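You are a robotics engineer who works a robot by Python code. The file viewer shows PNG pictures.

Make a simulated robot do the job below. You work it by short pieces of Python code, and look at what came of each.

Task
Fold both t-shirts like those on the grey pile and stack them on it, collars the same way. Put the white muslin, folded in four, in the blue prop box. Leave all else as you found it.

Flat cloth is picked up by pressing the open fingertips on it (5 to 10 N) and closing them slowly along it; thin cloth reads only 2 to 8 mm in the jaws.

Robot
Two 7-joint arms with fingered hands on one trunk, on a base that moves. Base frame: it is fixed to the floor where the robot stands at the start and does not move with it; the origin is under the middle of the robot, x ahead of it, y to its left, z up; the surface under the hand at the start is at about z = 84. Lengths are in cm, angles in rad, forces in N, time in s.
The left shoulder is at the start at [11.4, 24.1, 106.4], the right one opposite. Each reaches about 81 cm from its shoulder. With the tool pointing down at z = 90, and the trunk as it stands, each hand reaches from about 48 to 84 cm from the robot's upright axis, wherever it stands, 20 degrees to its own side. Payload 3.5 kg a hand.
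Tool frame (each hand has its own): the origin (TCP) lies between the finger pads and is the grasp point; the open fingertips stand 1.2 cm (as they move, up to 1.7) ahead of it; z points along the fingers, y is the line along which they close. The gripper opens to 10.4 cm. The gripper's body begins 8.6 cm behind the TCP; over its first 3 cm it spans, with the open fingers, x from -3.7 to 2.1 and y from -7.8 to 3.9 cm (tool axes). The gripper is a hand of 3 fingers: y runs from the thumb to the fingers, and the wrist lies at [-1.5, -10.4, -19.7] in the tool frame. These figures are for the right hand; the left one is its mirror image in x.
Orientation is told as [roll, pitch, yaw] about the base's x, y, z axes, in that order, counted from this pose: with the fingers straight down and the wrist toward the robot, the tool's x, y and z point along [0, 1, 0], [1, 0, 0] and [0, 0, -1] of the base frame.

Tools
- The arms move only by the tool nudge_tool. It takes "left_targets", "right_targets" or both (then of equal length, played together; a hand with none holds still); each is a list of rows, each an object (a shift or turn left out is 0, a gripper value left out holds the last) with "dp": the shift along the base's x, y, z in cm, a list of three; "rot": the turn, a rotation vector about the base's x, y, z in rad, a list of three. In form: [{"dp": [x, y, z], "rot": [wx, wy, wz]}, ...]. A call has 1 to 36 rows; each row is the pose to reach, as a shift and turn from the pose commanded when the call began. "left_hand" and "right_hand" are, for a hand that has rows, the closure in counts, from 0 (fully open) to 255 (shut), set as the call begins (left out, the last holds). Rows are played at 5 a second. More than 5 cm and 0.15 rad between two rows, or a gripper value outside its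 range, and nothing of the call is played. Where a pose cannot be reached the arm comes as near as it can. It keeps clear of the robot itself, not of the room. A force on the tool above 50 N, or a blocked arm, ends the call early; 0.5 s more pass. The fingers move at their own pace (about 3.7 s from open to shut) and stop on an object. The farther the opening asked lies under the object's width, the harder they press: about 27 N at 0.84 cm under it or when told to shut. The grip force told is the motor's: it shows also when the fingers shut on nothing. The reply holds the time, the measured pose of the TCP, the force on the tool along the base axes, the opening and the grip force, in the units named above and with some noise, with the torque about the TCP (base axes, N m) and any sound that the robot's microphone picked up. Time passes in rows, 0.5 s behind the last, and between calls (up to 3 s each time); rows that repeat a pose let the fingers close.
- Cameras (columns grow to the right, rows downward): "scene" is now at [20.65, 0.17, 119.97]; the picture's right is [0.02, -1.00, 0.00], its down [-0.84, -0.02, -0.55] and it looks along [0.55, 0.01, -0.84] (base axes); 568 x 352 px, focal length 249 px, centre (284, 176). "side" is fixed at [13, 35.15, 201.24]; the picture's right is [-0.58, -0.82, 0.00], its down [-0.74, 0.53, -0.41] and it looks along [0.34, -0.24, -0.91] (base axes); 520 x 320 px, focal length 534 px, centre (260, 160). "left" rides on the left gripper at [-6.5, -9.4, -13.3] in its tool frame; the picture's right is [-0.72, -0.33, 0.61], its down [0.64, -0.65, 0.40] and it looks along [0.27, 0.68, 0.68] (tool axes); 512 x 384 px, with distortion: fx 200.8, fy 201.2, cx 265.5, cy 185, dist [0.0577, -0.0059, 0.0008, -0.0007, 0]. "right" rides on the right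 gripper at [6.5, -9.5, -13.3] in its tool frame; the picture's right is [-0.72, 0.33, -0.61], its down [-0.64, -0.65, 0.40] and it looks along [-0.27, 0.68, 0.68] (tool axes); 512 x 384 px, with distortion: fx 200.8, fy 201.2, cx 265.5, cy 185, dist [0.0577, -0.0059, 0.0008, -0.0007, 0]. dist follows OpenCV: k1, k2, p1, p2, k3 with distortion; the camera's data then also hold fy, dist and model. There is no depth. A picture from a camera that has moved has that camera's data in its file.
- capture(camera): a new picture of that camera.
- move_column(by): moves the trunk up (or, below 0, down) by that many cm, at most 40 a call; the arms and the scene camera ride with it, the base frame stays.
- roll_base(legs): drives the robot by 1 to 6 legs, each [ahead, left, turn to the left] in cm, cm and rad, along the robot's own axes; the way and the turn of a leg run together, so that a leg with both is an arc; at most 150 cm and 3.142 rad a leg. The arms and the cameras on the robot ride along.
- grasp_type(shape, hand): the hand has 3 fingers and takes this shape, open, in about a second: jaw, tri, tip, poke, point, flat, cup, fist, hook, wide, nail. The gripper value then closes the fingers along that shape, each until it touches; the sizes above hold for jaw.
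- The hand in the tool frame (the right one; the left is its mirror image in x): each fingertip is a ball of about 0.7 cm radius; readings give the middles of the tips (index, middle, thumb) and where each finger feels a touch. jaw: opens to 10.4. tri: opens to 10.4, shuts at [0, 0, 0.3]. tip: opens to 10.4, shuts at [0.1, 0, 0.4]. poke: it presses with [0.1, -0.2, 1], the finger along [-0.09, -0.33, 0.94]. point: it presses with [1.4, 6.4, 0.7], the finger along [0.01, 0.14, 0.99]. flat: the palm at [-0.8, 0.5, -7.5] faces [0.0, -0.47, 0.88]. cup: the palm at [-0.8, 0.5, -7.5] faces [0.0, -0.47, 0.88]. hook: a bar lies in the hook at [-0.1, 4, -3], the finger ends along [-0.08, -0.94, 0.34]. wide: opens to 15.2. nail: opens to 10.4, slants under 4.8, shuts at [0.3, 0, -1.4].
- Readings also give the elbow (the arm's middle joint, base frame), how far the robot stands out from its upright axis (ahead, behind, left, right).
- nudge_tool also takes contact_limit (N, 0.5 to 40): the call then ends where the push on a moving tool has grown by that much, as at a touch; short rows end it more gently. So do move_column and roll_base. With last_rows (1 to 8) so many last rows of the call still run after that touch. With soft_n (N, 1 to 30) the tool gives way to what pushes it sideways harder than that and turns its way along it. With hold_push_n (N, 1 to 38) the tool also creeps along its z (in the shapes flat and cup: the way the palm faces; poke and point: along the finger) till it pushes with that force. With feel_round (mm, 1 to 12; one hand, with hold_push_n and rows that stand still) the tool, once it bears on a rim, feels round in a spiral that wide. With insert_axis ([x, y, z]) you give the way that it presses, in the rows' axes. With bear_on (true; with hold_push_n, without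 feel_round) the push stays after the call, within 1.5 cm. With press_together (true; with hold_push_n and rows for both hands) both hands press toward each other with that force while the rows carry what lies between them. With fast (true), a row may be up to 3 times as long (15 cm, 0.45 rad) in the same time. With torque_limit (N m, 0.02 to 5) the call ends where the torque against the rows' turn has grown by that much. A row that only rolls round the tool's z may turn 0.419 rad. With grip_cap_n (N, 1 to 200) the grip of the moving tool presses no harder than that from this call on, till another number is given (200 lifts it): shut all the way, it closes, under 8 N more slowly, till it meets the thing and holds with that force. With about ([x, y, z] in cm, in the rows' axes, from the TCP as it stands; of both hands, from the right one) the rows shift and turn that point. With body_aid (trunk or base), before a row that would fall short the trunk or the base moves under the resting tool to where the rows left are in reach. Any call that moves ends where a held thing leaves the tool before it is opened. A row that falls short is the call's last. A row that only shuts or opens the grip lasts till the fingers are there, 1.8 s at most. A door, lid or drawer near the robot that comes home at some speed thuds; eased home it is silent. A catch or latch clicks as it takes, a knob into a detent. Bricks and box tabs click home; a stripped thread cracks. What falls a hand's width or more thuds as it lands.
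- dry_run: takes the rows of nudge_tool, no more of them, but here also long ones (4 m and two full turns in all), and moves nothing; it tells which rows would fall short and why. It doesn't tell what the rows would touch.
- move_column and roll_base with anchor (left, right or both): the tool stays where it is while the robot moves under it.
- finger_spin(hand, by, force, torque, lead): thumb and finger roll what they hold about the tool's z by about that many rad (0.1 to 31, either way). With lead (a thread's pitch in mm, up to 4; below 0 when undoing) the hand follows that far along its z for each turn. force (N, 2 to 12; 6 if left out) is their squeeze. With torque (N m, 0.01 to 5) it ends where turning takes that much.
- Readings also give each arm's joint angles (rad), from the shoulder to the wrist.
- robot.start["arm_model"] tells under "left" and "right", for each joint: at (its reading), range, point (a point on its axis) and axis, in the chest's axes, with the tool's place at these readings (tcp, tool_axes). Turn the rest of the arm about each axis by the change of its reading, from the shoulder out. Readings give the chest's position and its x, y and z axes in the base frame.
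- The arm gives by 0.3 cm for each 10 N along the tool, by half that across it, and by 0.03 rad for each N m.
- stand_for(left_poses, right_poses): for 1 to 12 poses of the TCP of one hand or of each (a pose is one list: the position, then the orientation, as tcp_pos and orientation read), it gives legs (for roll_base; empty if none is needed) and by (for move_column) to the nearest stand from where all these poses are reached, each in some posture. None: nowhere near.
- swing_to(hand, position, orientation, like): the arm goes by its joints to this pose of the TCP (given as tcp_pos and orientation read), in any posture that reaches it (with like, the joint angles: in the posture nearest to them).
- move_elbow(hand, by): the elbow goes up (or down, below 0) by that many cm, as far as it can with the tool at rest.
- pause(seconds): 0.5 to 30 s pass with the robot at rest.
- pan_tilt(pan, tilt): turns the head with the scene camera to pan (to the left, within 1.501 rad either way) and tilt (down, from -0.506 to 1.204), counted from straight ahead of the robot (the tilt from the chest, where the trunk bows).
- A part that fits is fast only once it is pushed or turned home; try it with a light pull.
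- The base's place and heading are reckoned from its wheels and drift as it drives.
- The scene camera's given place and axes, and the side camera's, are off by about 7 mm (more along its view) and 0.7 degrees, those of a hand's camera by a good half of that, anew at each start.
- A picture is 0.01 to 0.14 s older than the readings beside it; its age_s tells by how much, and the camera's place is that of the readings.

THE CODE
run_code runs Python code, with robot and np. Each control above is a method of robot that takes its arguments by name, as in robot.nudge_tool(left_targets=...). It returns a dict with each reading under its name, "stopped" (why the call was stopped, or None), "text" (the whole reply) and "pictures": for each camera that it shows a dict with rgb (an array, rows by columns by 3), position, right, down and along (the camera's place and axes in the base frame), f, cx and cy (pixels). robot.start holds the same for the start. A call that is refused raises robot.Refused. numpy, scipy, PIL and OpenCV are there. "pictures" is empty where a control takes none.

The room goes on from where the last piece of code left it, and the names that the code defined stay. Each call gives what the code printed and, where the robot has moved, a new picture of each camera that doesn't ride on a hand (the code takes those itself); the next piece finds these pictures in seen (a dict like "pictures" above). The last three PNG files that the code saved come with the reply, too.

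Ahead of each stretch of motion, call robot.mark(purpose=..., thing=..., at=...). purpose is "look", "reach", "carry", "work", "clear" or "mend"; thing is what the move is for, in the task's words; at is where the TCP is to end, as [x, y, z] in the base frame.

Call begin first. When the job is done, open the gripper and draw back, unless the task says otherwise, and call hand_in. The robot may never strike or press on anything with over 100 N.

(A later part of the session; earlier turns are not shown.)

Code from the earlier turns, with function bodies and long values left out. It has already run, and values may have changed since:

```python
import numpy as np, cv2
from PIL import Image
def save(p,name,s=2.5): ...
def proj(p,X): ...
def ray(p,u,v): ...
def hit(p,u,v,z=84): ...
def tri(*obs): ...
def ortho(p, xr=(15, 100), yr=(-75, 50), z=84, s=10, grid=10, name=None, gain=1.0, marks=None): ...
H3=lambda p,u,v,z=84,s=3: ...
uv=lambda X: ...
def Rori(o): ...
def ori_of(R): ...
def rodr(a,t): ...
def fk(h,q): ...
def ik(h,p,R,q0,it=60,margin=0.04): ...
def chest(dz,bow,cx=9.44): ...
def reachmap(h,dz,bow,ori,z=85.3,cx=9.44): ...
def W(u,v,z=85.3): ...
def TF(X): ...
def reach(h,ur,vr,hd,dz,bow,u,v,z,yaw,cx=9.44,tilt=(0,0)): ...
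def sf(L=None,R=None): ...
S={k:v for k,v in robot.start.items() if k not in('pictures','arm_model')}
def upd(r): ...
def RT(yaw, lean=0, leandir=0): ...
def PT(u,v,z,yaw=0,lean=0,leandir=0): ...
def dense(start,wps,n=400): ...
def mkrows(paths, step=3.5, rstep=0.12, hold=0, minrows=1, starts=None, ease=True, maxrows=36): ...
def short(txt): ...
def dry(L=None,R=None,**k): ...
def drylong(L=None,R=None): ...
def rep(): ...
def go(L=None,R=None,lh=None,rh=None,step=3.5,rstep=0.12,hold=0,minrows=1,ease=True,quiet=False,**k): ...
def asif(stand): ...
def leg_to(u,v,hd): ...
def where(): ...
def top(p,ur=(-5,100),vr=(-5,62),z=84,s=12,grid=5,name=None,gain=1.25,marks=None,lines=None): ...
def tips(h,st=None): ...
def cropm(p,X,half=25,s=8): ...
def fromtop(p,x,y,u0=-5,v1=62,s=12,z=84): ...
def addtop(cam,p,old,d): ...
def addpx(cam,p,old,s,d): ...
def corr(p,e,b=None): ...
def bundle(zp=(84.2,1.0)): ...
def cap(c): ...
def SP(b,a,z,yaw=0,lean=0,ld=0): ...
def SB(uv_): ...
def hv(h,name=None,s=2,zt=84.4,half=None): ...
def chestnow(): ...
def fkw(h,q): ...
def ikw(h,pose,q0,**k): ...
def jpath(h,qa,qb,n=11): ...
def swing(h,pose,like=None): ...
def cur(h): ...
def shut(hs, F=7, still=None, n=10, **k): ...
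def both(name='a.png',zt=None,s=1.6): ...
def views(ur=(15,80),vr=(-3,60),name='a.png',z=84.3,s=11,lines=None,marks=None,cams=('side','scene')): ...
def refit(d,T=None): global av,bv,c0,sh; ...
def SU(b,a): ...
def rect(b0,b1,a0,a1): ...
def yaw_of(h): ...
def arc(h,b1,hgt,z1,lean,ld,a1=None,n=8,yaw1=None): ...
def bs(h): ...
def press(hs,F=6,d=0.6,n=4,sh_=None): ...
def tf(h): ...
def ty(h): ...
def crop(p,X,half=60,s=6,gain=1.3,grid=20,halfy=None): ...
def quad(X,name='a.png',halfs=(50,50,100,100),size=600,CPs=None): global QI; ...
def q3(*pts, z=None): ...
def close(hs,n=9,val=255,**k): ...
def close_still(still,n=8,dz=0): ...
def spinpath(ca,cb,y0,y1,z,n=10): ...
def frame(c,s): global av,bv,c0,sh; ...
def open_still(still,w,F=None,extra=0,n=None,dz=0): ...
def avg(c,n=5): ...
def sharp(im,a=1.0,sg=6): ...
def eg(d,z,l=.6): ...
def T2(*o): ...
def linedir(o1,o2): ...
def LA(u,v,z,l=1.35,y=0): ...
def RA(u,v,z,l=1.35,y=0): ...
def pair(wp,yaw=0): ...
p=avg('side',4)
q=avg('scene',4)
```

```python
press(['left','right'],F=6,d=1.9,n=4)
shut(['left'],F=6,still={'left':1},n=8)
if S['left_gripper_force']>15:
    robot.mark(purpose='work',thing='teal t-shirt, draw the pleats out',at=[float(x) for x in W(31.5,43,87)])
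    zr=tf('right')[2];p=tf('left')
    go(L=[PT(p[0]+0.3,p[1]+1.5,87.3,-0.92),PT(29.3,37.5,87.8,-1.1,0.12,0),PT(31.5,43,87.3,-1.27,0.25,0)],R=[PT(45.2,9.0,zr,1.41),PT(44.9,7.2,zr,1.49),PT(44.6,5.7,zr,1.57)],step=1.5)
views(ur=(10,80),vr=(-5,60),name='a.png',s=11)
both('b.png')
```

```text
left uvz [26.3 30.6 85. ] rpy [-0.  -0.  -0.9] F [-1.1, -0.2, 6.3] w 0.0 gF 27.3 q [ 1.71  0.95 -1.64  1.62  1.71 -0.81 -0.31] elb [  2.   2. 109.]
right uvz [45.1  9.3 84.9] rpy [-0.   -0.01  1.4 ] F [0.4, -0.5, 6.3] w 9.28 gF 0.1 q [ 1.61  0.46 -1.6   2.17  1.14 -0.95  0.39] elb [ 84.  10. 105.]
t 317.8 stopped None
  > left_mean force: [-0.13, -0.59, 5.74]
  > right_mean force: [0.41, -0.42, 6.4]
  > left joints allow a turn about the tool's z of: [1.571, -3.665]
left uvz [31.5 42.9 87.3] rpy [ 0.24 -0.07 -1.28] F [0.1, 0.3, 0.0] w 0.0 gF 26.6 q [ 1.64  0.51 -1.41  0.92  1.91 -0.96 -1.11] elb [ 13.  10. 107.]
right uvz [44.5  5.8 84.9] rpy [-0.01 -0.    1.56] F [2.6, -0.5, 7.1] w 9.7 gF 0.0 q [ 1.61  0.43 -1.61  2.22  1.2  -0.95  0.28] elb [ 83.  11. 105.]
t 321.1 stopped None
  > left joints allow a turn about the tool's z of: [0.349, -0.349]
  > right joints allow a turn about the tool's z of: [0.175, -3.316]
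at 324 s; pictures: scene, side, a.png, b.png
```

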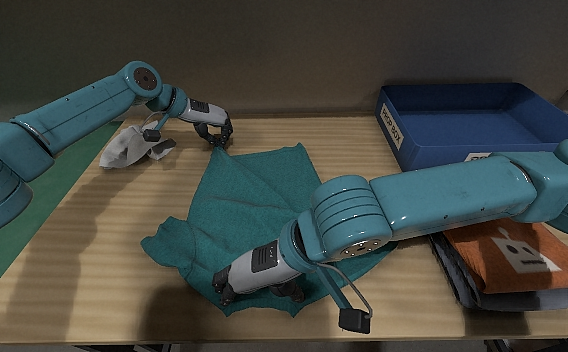

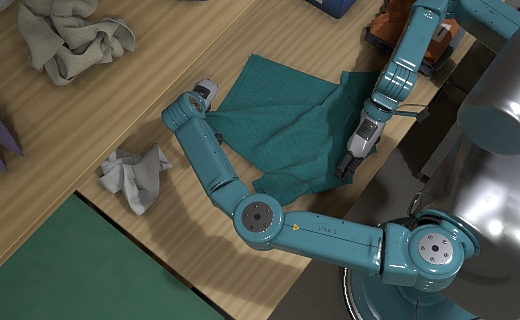

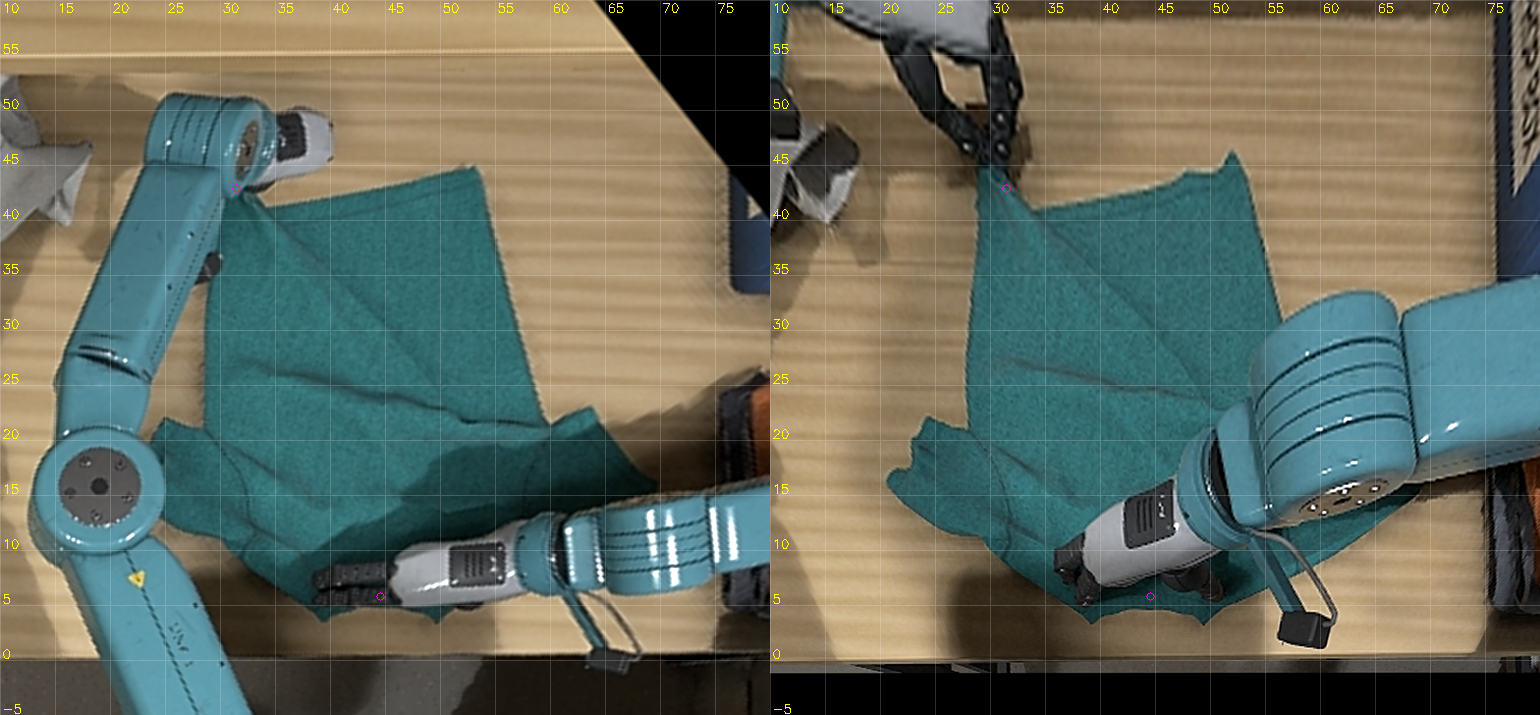

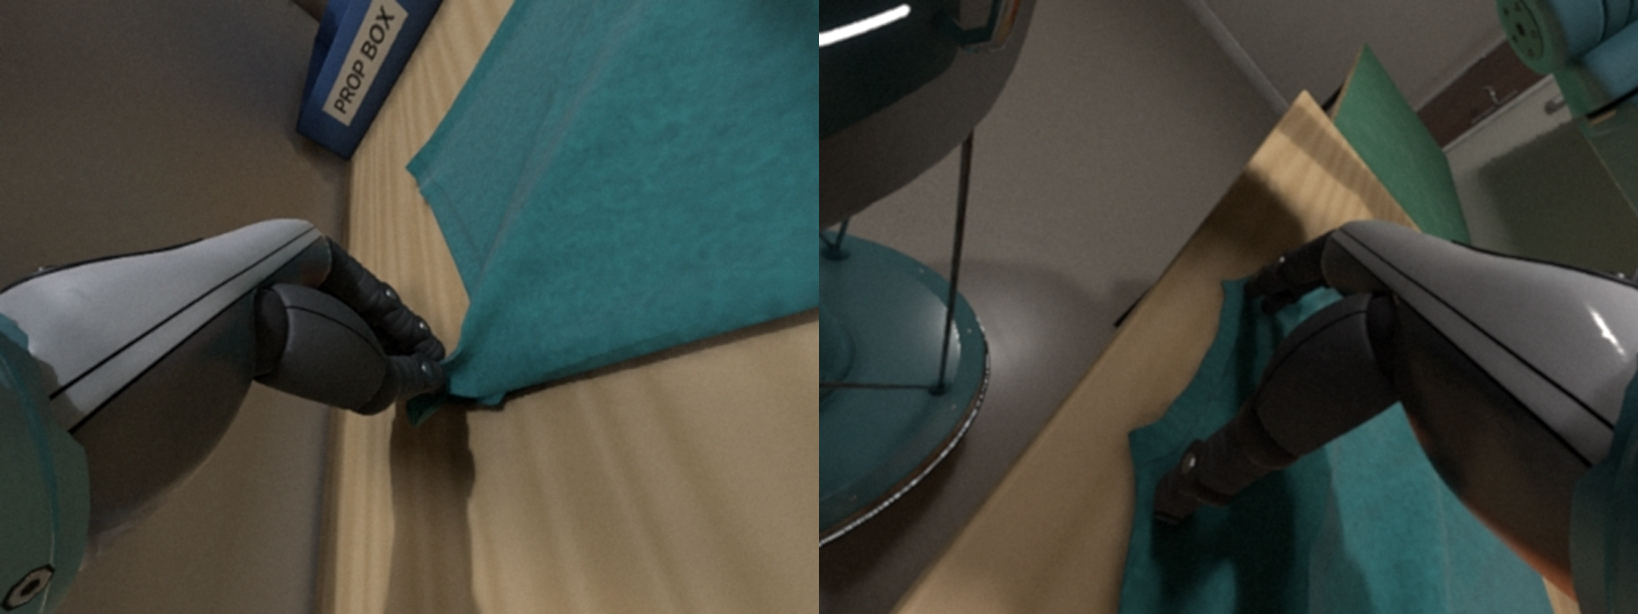

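```python
go(L=[PT(31.2,45.0,87.0,-1.27,0.3,0)],step=1.0)
views(ur=(10,80),vr=(-5,60),name='a.png',s=11)
R=[PT(44.8,6.5,90,1.55),PT(49,25,92,1.4),PT(51.6,40,90,1.26),PT(51.65,42,87.5,1.26)]
dry(R=R+[PT(51.65,42,85,1.26),PT(57,44.5,87,1.0,0.2,0)])
```

```text
left uvz [31.2 45.  87. ] rpy [ 0.29 -0.08 -1.28] F [-0.5, 0.3, -0.6] w 0.0 gF 26.7 q [ 1.63  0.44 -1.38  0.79  1.91 -0.95 -1.22] elb [ 15.  10. 106.]
right uvz [44.6  5.8 84.9] rpy [-0.01 -0.    1.56] F [1.6, -0.7, 7.6] w 9.7 gF 0.0 q [ 1.61  0.43 -1.61  2.22  1.2  -0.95  0.28] elb [ 83.  11. 105.]
t 327.1 stopped None
  > left joints allow a turn about the tool's z of: [0.175, -0.349]
19 rows: right hand would fall short: row 14, 15 (row 14: the arm is stretched; short by 1.2 cm and 0.0 rad; another posture of the arm reaches the last pose; with body_aid the robot looks for a place from which the rows are in reach)
at 329 s; pictures: scene, side, a.png
```

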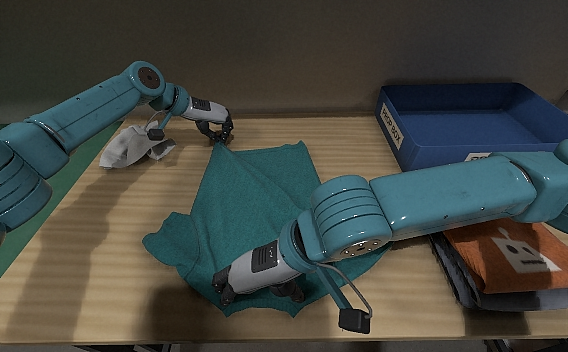

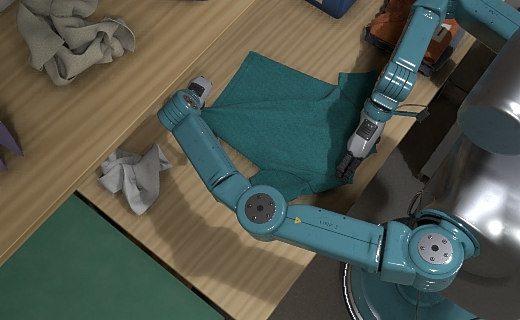

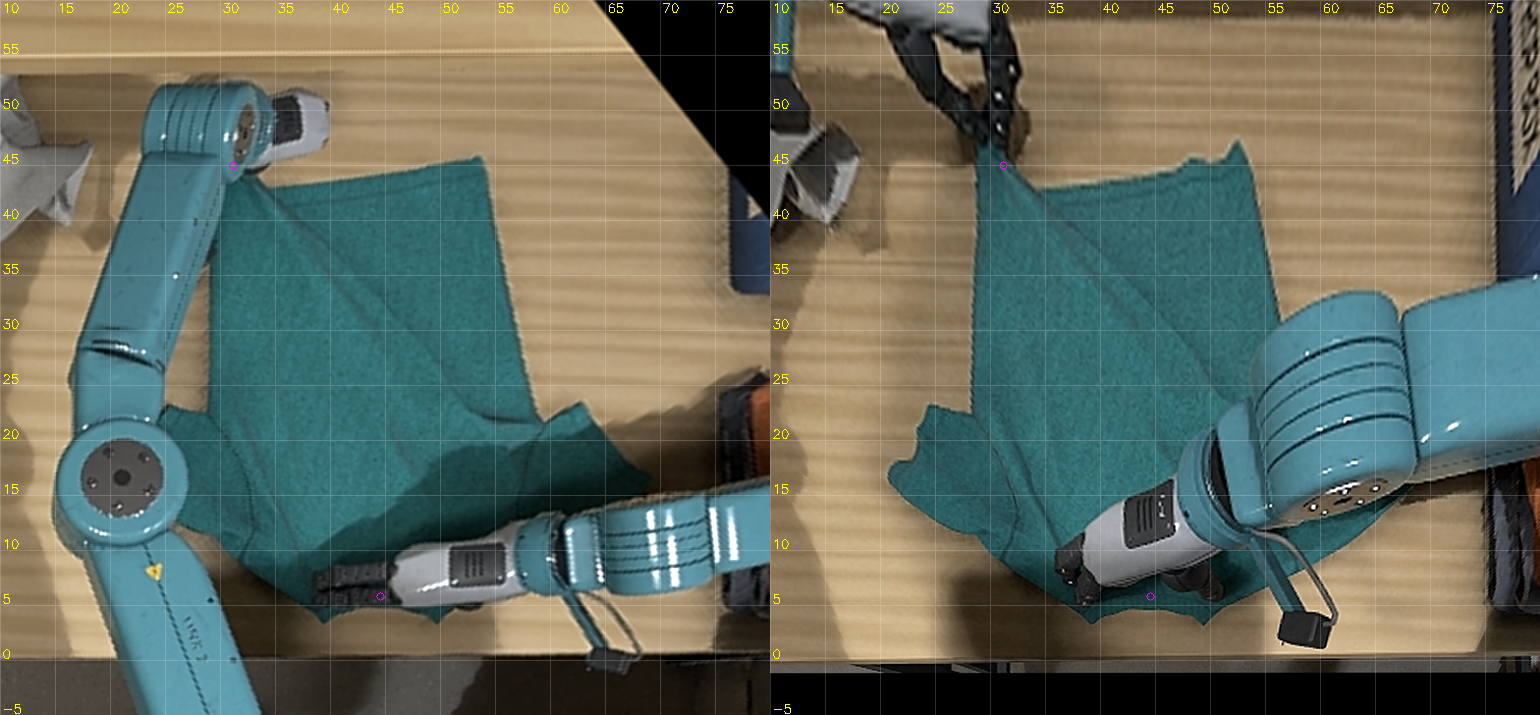

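```python
R=[PT(44.8,6.5,90,1.55),PT(49,25,92,1.35,0.05,0),PT(52.2,40.5,90,1.1,0.1,0),PT(52.3,42.5,87.5,1.1,0.1,0)]
r=dry(R=R+[PT(52.3,42.5,85,1.1,0.1,0),PT(57.5,44.5,87,0.9,0.2,0)])
if 'every row' in r['text']:
    robot.mark(purpose='reach',thing='teal t-shirt, right hem corner',at=[float(x) for x in W(52.3,42.5,85.3)])
    go(R=R,rh=190,hold=2)
    views(ur=(10,80),vr=(-5,60),name='a.png',s=11)
    both('b.png',zt=84.4)
```

```text
18 rows: every row is in reach
left uvz [31.2 45.  87. ] rpy [ 0.29 -0.08 -1.28] F [0.3, 1.2, 0.0] w 0.0 gF 27.0 q [ 1.65  0.44 -1.43  0.79  1.95 -0.93 -1.22] elb [ 14.  10. 107.]
right uvz [52.4 42.4 87.5] rpy [-0.08 -0.03  1.11] F [-0.2, -0.1, -0.4] w 2.52 gF 0.1 q [ 1.65  0.15 -1.35  0.74  1.66 -0.99 -0.66] elb [ 75.  12. 107.]
t 335.1 stopped None
  > left_mean force: [0.32, 1.14, 0.17]
  > right_mean force: [0.2, -0.31, -0.64]
  > right joints allow a turn about the tool's z of: [1.92, -0.175]
at 335 s; pictures: scene, side, a.png, b.png
```

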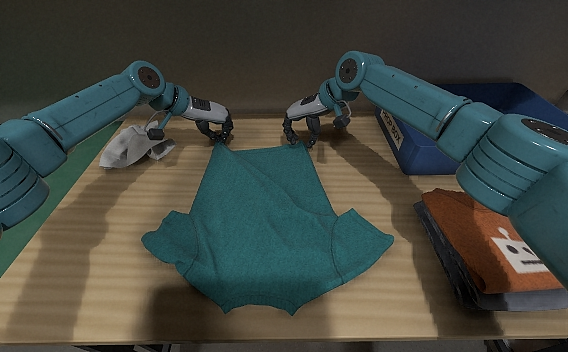

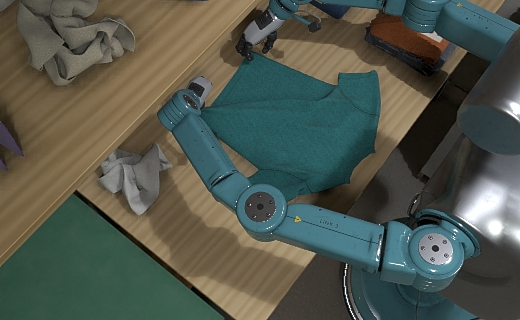

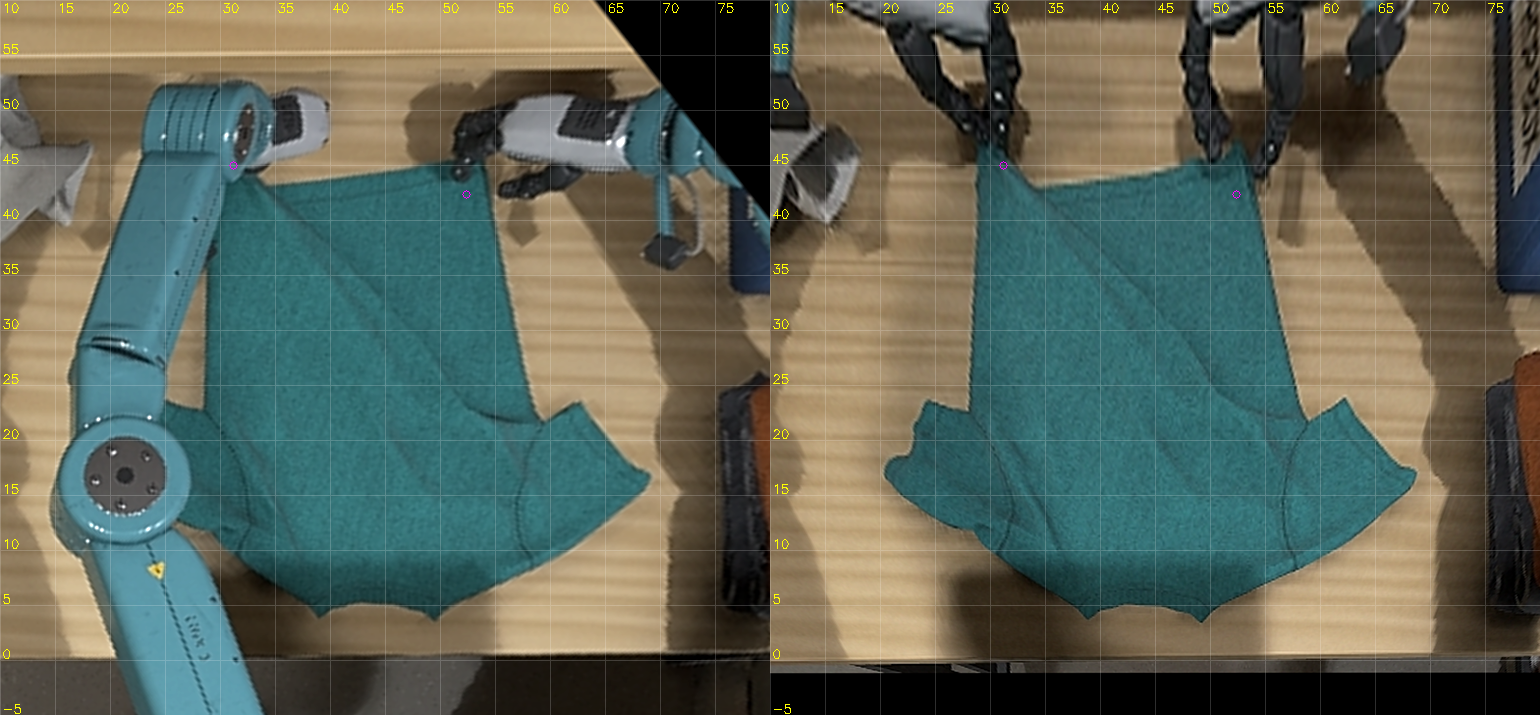

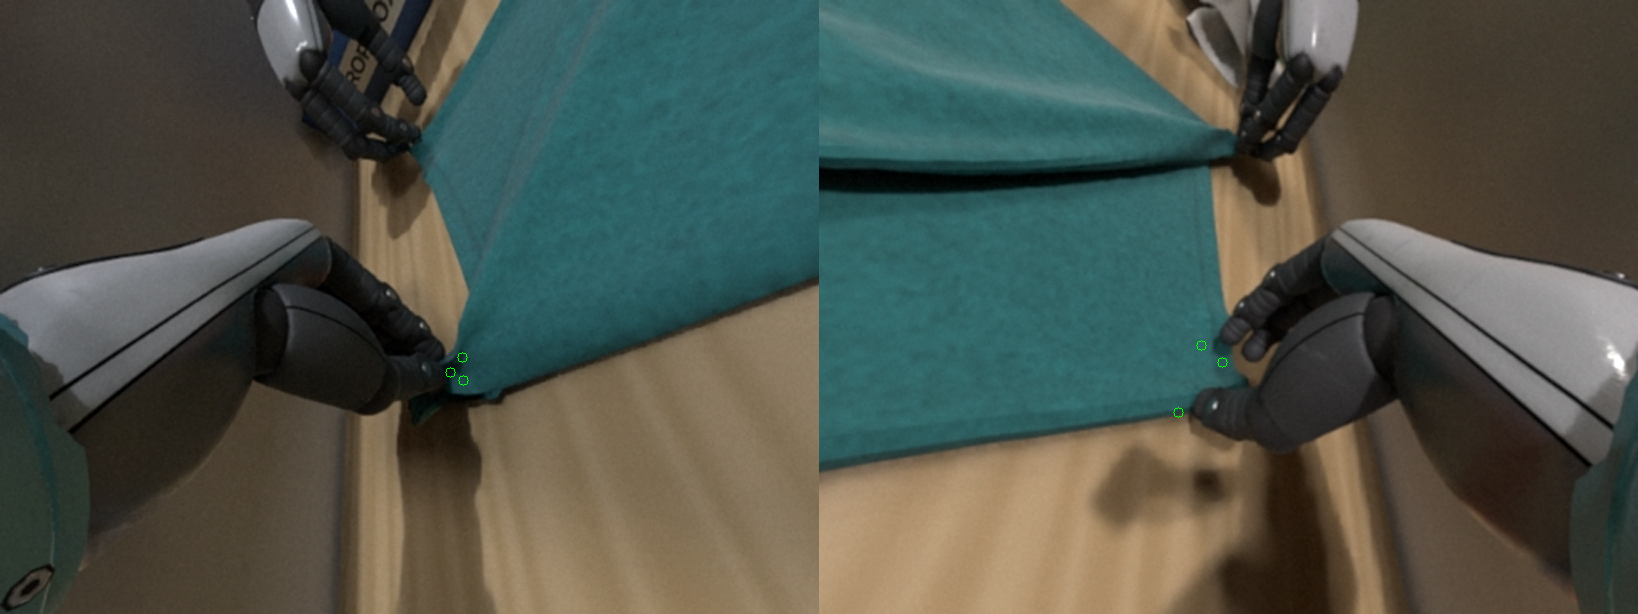

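```python
press(['right'],F=6,d=1.9,n=4,sh_={'right':(0,-0.3)})
shut(['right'],F=6,still={'right':1},n=8)
if S['right_gripper_force']>15:
    robot.mark(purpose='work',thing='teal t-shirt, draw the hem taut',at=[float(x) for x in W(56.5,44.8,87)])
    p=tf('right')
    go(L=[PT(31.2,45.0,87.0,-1.27,0.3,0),PT(30.6,44.8,86.6,-1.27,0.3,0)],R=[PT(p[0]+1,p[1]+0.5,87,1.08,0.12,0),PT(56.3,44.6,86.8,0.9,0.2,0)],step=1.2)
views(ur=(10,80),vr=(-5,60),name='a.png',s=11)
both('b.png')
```

```text
left uvz [31.2 45.  87. ] rpy [ 0.29 -0.08 -1.28] F [0.0, 1.2, 0.2] w 0.0 gF 27.0 q [ 1.65  0.44 -1.43  0.79  1.95 -0.93 -1.22] elb [ 14.  10. 107.]
right uvz [51.3 42.7 85.1] rpy [-0.08 -0.03  1.11] F [-0.7, -0.3, 4.1] w 0.0 gF 27.1 q [ 1.61  0.09 -1.34  0.64  1.65 -0.96 -0.72] elb [ 73.  12. 106.]
t 338.7 stopped None
  > left_mean force: [0.21, 1.27, 0.31]
  > right_mean force: [-1.07, -1.24, 5.39]
  > right joints allow a turn about the tool's z of: [1.92, 0.0]
left uvz [30.6 44.9 86.6] rpy [ 0.29 -0.09 -1.28] F [-0.5, 1.1, 0.5] w 0.0 gF 27.3 q [ 1.63  0.46 -1.42  0.79  1.96 -0.93 -1.24] elb [ 14.  10. 106.]
right uvz [56.4 44.5 86.8] rpy [-0.16 -0.12  0.91] F [-0.9, -0.6, -0.7] w 0.0 gF 3.6 q [ 1.61  0.32 -1.39  0.98  1.44 -0.8  -0.34] elb [ 80.  12. 106.]
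t 340.6 stopped None
  > left joints allow a turn about the tool's z of: [0.175, -0.349]
  > right joints allow a turn about the tool's z of: [1.92, -0.349]
at 341 s; pictures: scene, side, a.png, b.png
```

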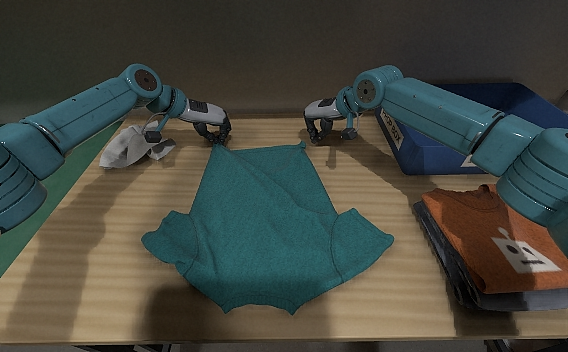

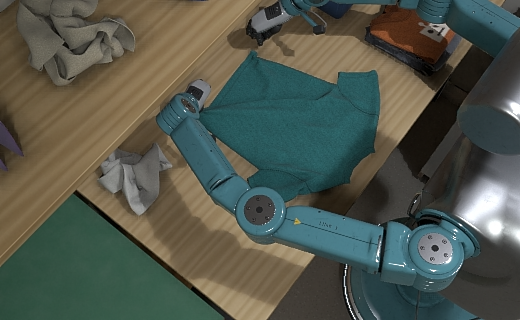

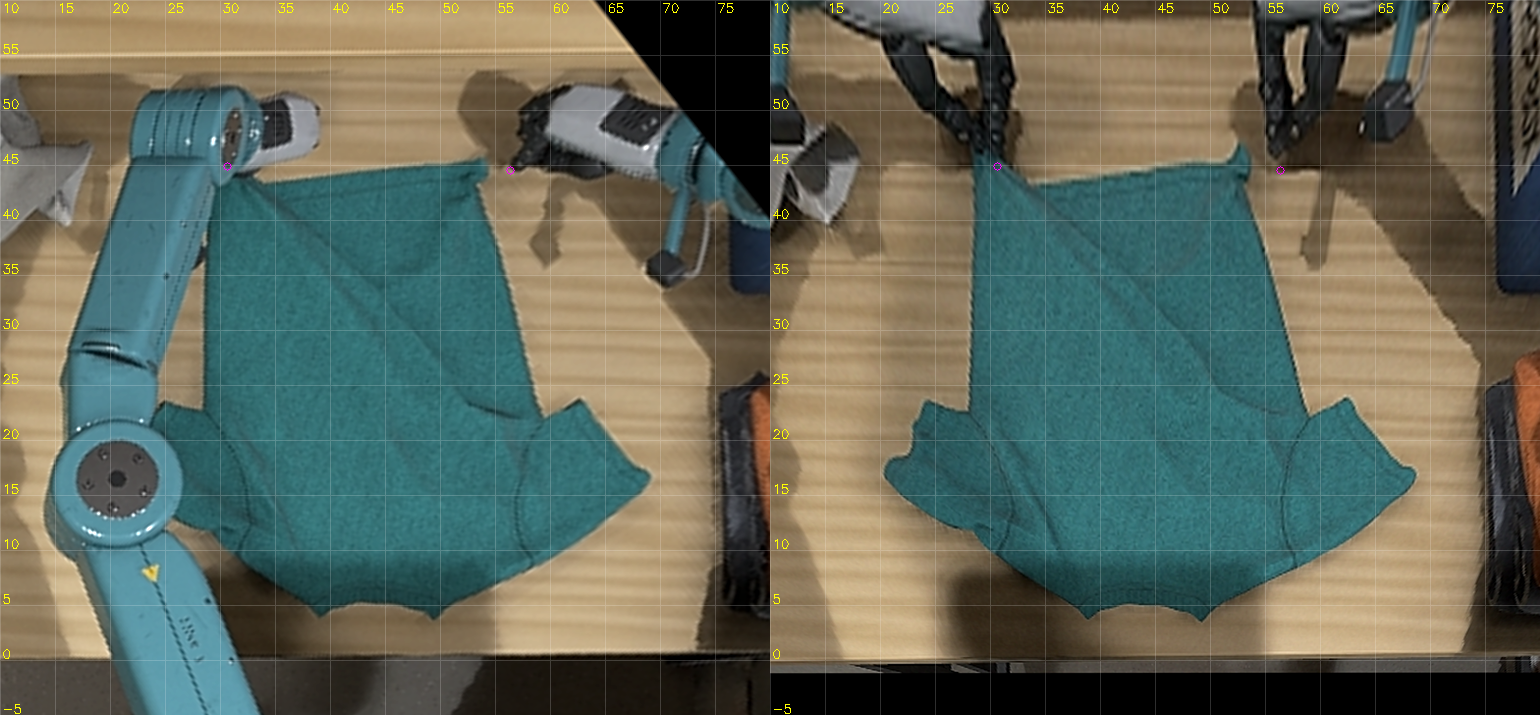

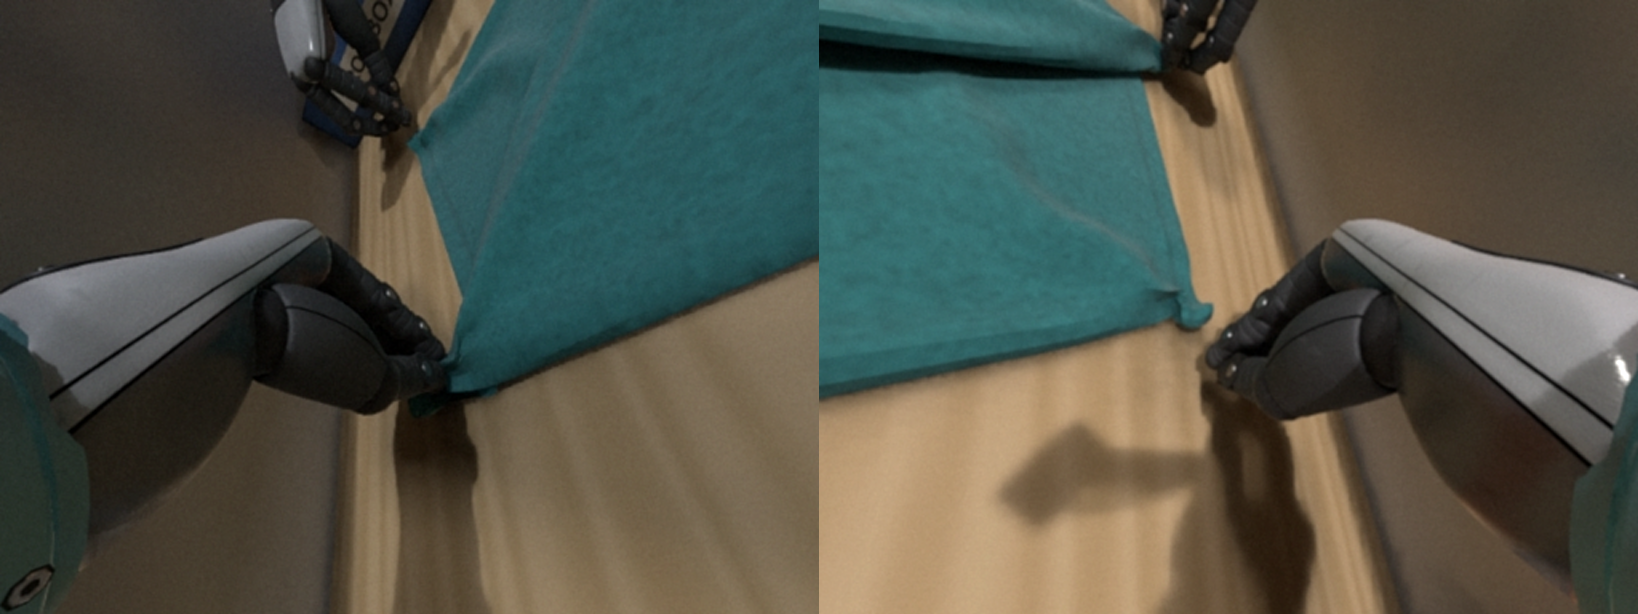

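```python
for yw,ln in((0.95,0),(1.05,0),(1.05,0.05)):
    print(yw,ln);dry(R=[PT(55,43.5,88.5,0.95,0.1,0),PT(50.8,41.3,87.5,yw,ln,0),PT(50.8,41.3,85,yw,ln,0),PT(57,43,85,yw-0.2,ln,0)])
p=avg('right',3)
top(p,ur=(42,62),vr=(33,50),z=84.4,s=40,grid=1,gain=1.6,name='a.png');
```

```text
0.95 0
6 rows: every row is in reach
1.05 0
6 rows: every row is in reach
1.05 0.05
6 rows: every row is in reach
at 341 s; pictures: scene, side, a.png
```

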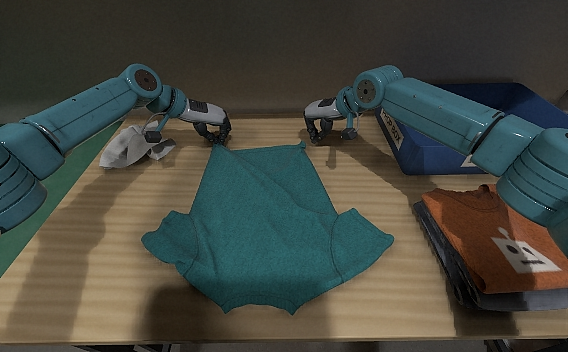

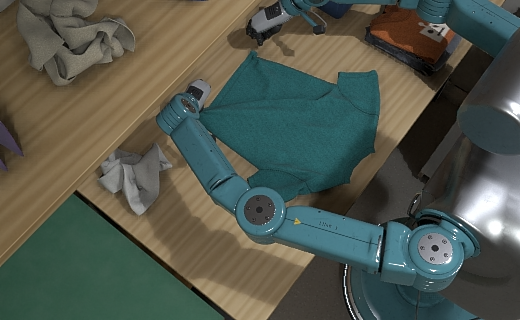

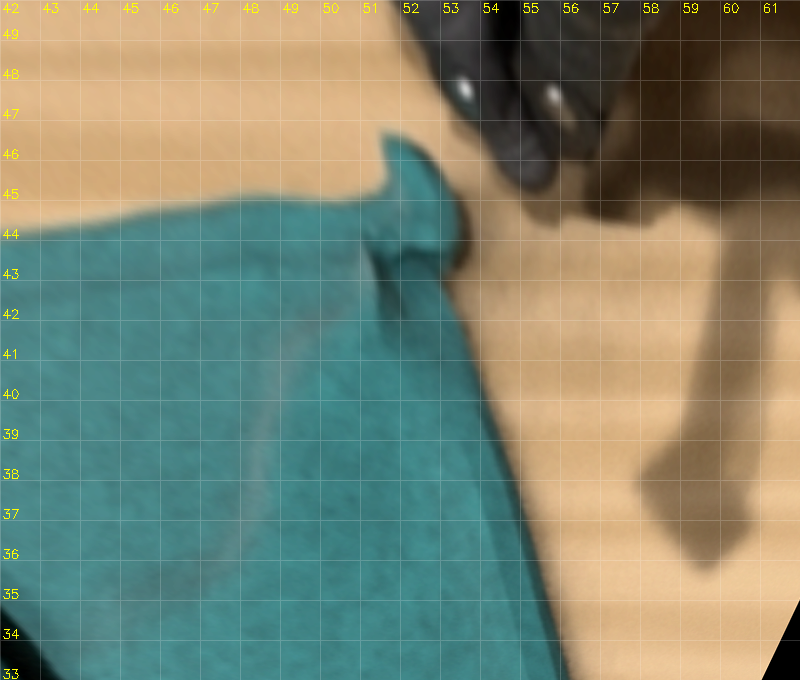

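```python
robot.mark(purpose='mend',thing='teal t-shirt, right hem corner',at=[float(x) for x in W(56.8,43,85.2)])
go(R=[PT(55,43.2,88.3,0.95,0.1,0),PT(51.2,41.6,88,1.05),PT(51.1,41.6,86.4,1.05)],rh=185,step=2,quiet=True)
press(['right'],F=5,d=0.9,n=3)
zr=tf('right')[2]
go(R=[PT(56.8,43.0,zr,0.85)],step=1.0,hold_push_n=5)
views(ur=(10,80),vr=(-5,60),name='a.png',s=11)
both('b.png')
```

```text
left uvz [30.7 44.8 86.6] rpy [ 0.29 -0.09 -1.28] F [0.1, -0.1, 0.2] w 0.0 gF 26.5 q [ 1.63  0.46 -1.42  0.8   1.96 -0.93 -1.24] elb [ 14.  10. 106.]
right uvz [56.6 42.9 85. ] rpy [ 0.01 -0.    0.85] F [-1.0, 1.8, 6.7] w 2.08 gF 0.3 q [ 1.59  0.24 -1.32  0.8   1.52 -0.97 -0.38] elb [ 77.  12. 105.]
t 346.0 stopped None
  > right joints allow a turn about the tool's z of: [1.745, -0.175]
at 346 s; pictures: scene, side, a.png, b.png
```

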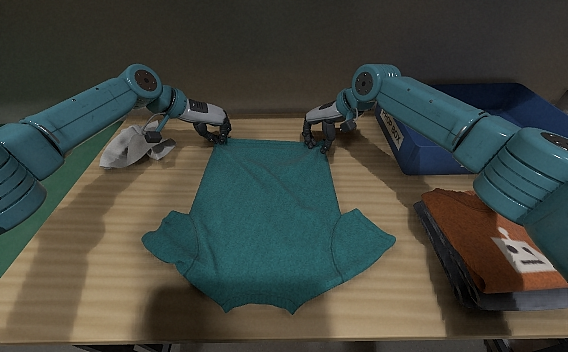

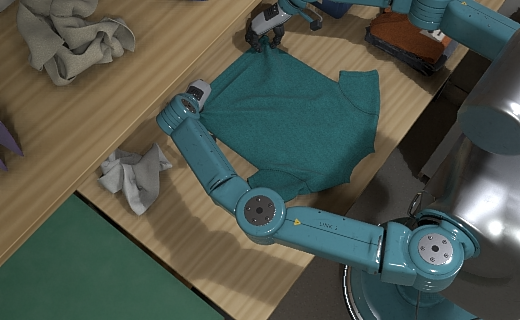

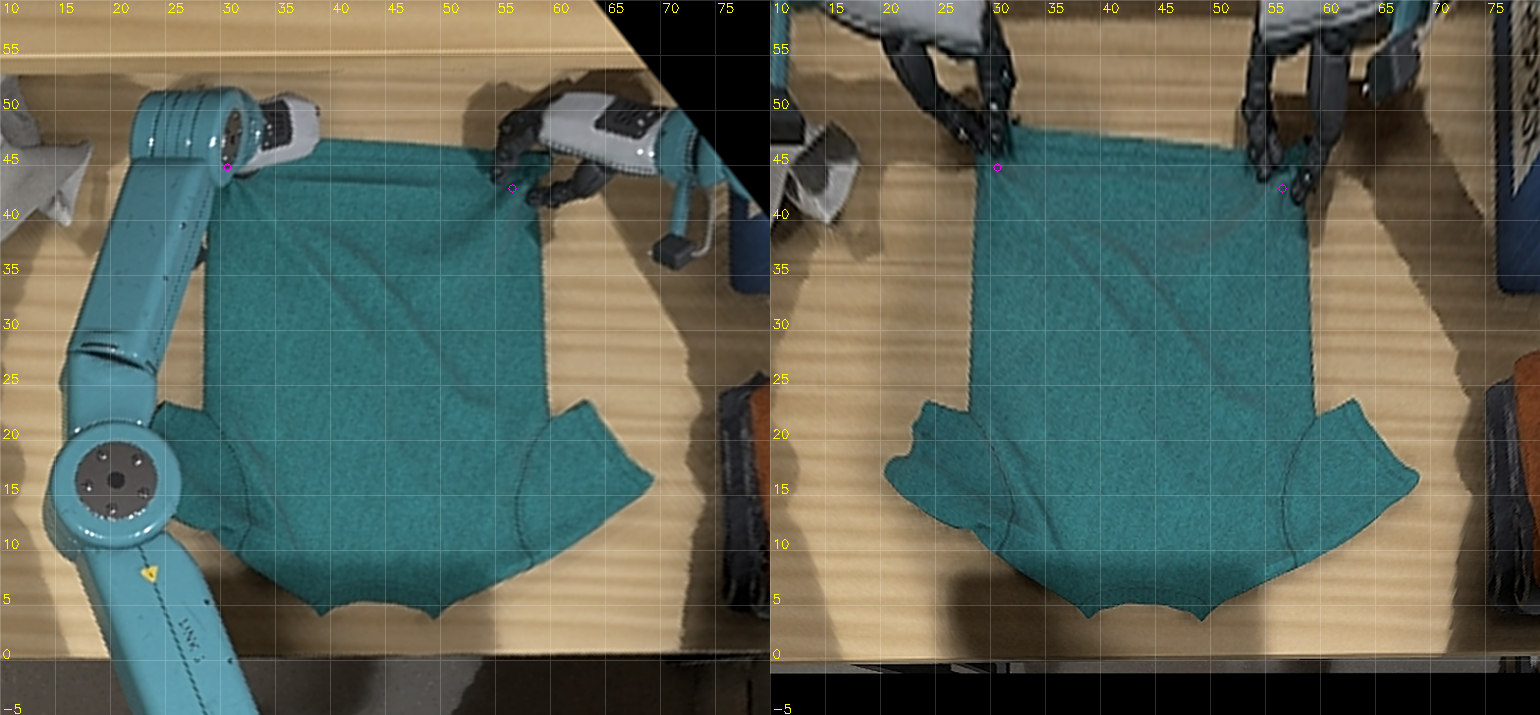

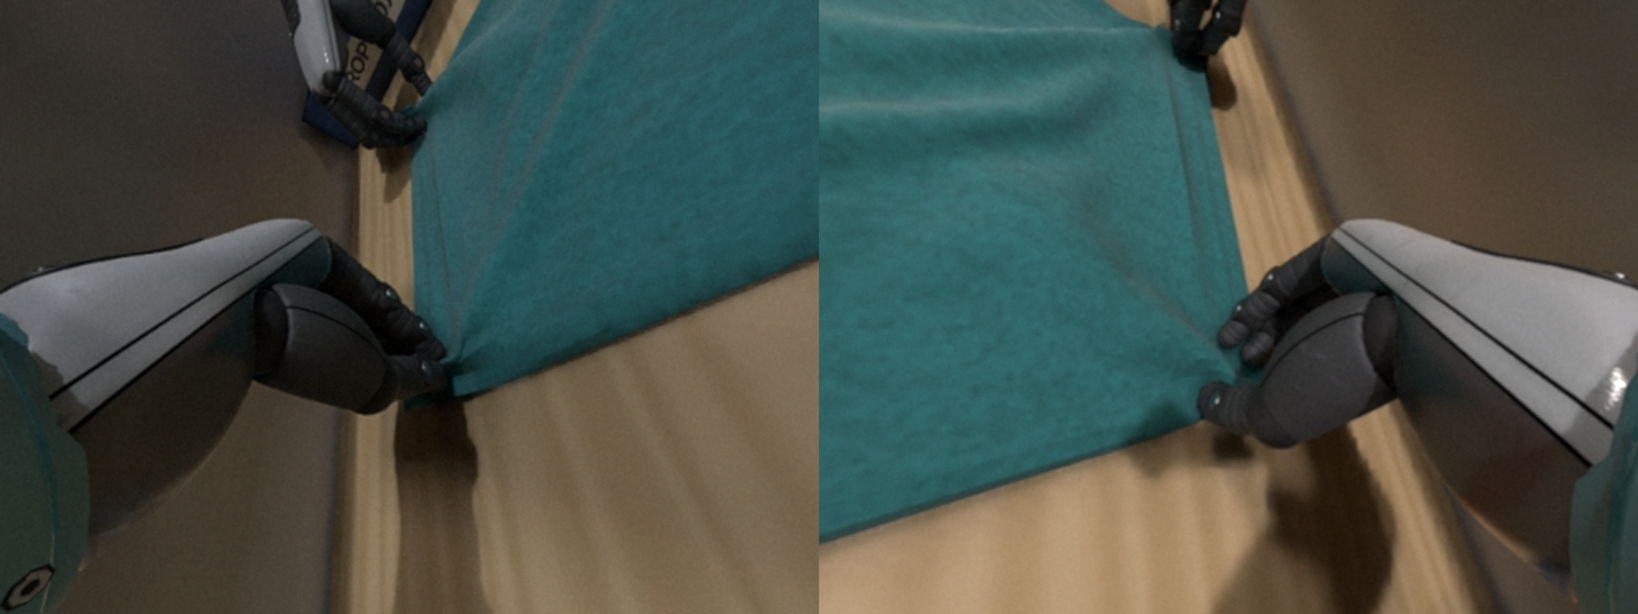

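```python
frame((44.1,3.8),0.0)
R=[PT(56.4,42.3,88.5,0.87),PT(45,30,92,1.1),PT(26,18,91,1.38),PT(23.6,16.7,87.8,1.4)]
r=dry(R=R+[PT(23.6,16.7,85,1.4)])
if 'every row' in r['text']:
    robot.mark(purpose='reach',thing='teal t-shirt, left cuff',at=[float(x) for x in W(23.6,16.7,85.3)])
    go(R=R,rh=185,hold=1)
    p=avg('right',3)
    Image.fromarray(np.hstack([top(x,ur=(16,42),vr=(2,28),z=84.4,s=30,grid=2,gain=1.6,marks=[TF(t) for t in tips('right')]) for x in (p,cap('scene'))])).save('a.png')
    both('b.png',zt=84.4)
```

```text
18 rows: every row is in reach
left uvz [30.7 44.9 86.6] rpy [ 0.29 -0.09 -1.28] F [0.1, 0.7, -0.7] w 0.0 gF 27.0 q [ 1.63  0.46 -1.42  0.8   1.96 -0.93 -1.23] elb [ 14.  10. 106.]
right uvz [23.9 16.7 87.7] rpy [-0.    0.01  1.39] F [-0.3, -0.5, 0.5] w 2.69 gF 0.0 q [ 1.67 -0.29 -1.53  1.16  1.39 -0.96  0.08] elb [ 62.  10. 107.]
t 350.0 stopped None
  > right joints allow a turn about the tool's z of: [0.698, -0.349]
at 350 s; pictures: scene, side, a.png, b.png
```

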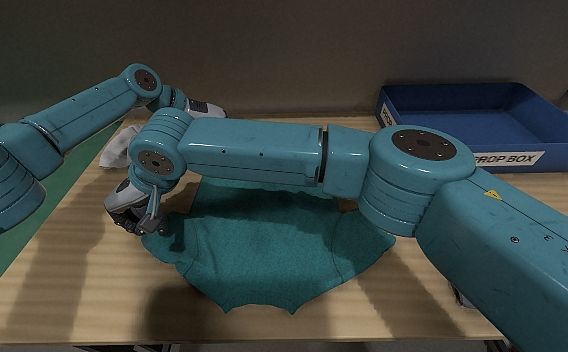

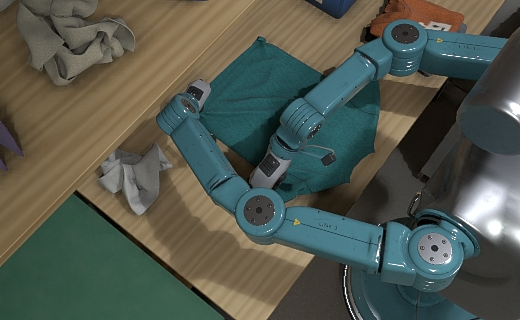

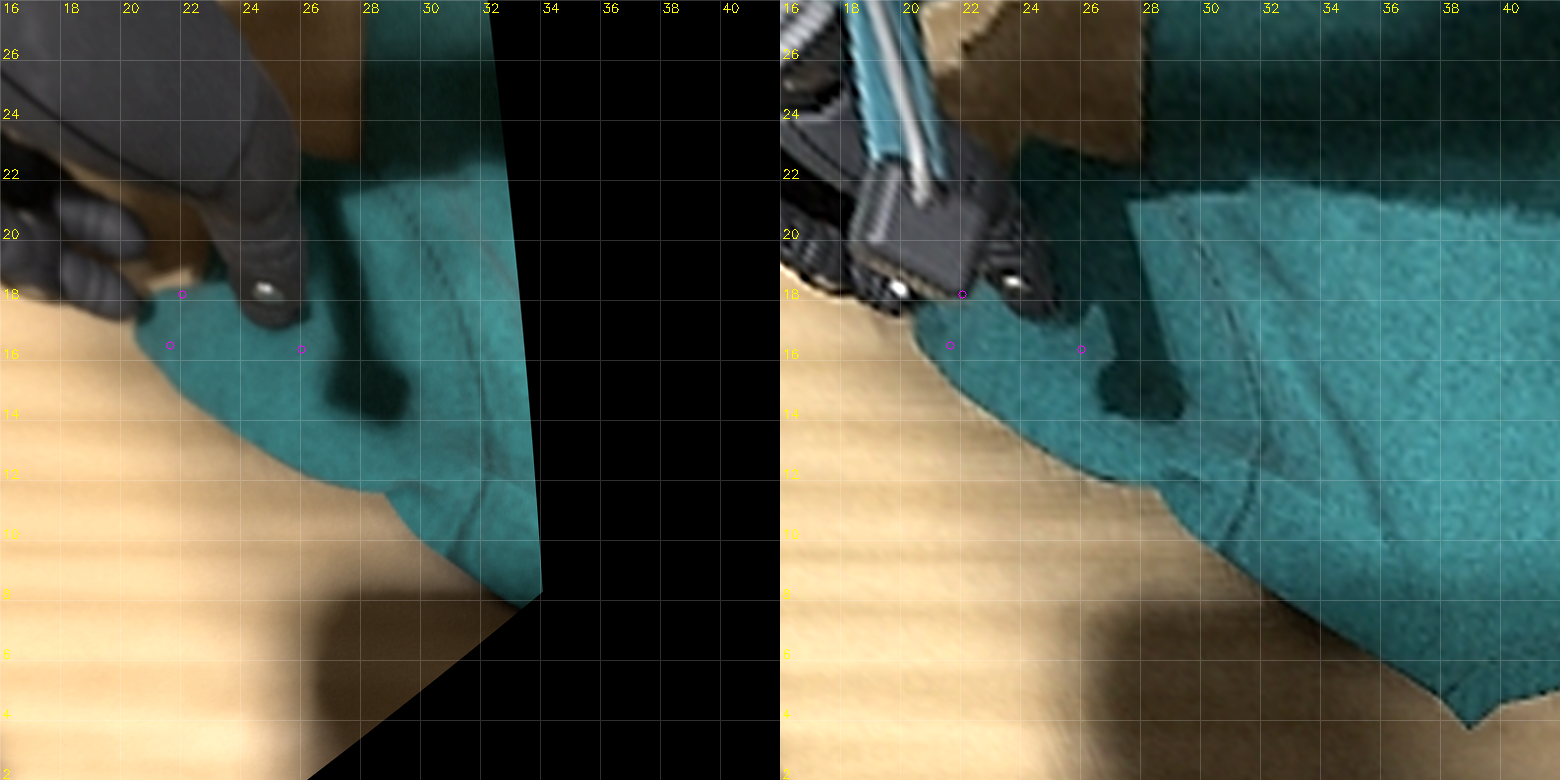

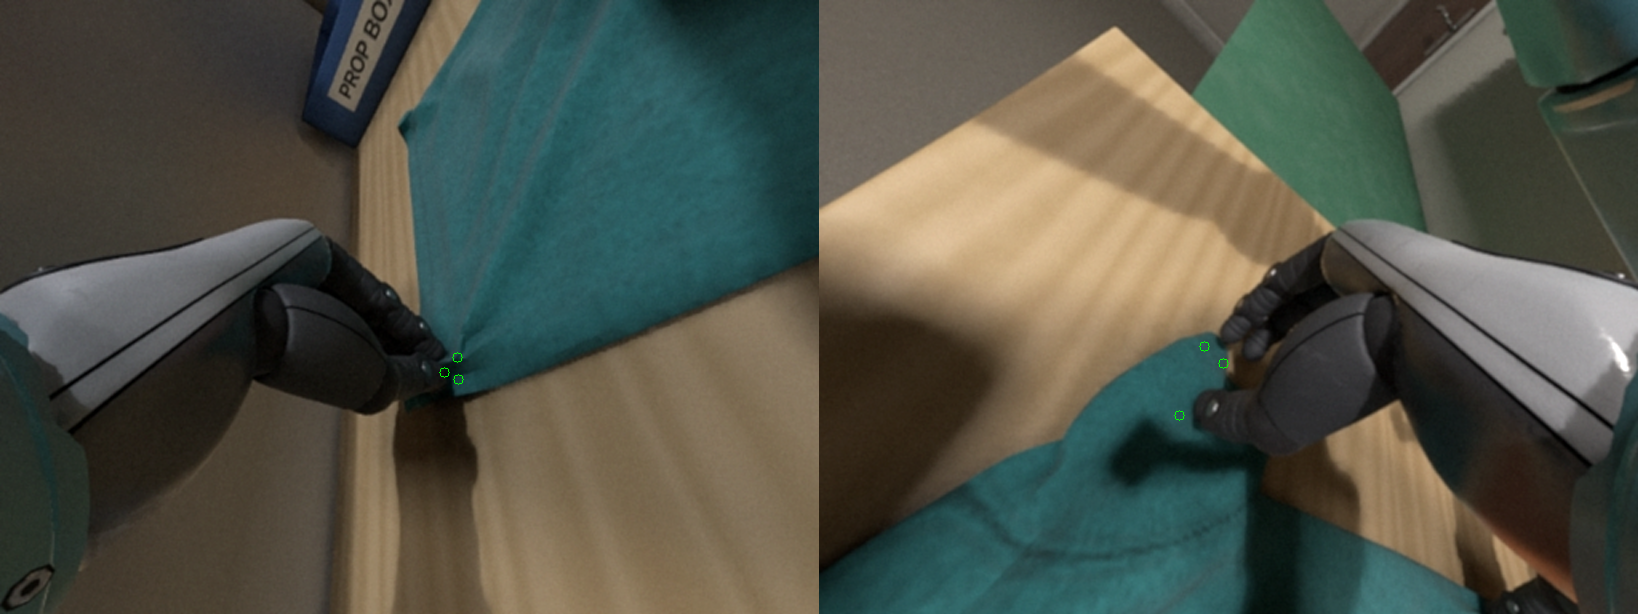

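```python
press(['right'],F=6,d=2.1,n=4,sh_={'right':(0.1,-0.5)})
shut(['right'],F=6,still={'right':-1},n=8)
p=avg('right',2)
Image.fromarray(np.hstack([top(x,ur=(16,42),vr=(2,28),z=84.4,s=30,grid=2,gain=1.6,marks=[TF(t) for t in tips('right')]) for x in (p,cap('scene'))])).save('a.png')
print(SB(tf('right')),SB(tf('left')))
```

```text
left uvz [30.7 44.8 86.6] rpy [ 0.29 -0.09 -1.28] F [0.6, 0.8, -0.7] w 0.0 gF 27.1 q [ 1.63  0.46 -1.42  0.8   1.96 -0.93 -1.23] elb [ 14.  10. 106.]
right uvz [25.1 16.  85.1] rpy [-0.01  0.    1.4 ] F [0.4, 0.5, 7.1] w 0.0 gF 26.4 q [ 1.62 -0.24 -1.56  1.25  1.32 -0.93  0.12] elb [ 63.  11. 106.]
t 354.1 stopped None
  > left_mean force: [0.51, 0.97, -0.58]
  > right_mean force: [0.49, 1.06, 6.91]
  > right joints allow a turn about the tool's z of: [0.873, -0.524]
[-18.95968312  12.19694243] [-13.42124726  41.04190262]
at 354 s; pictures: scene, side, a.png
```

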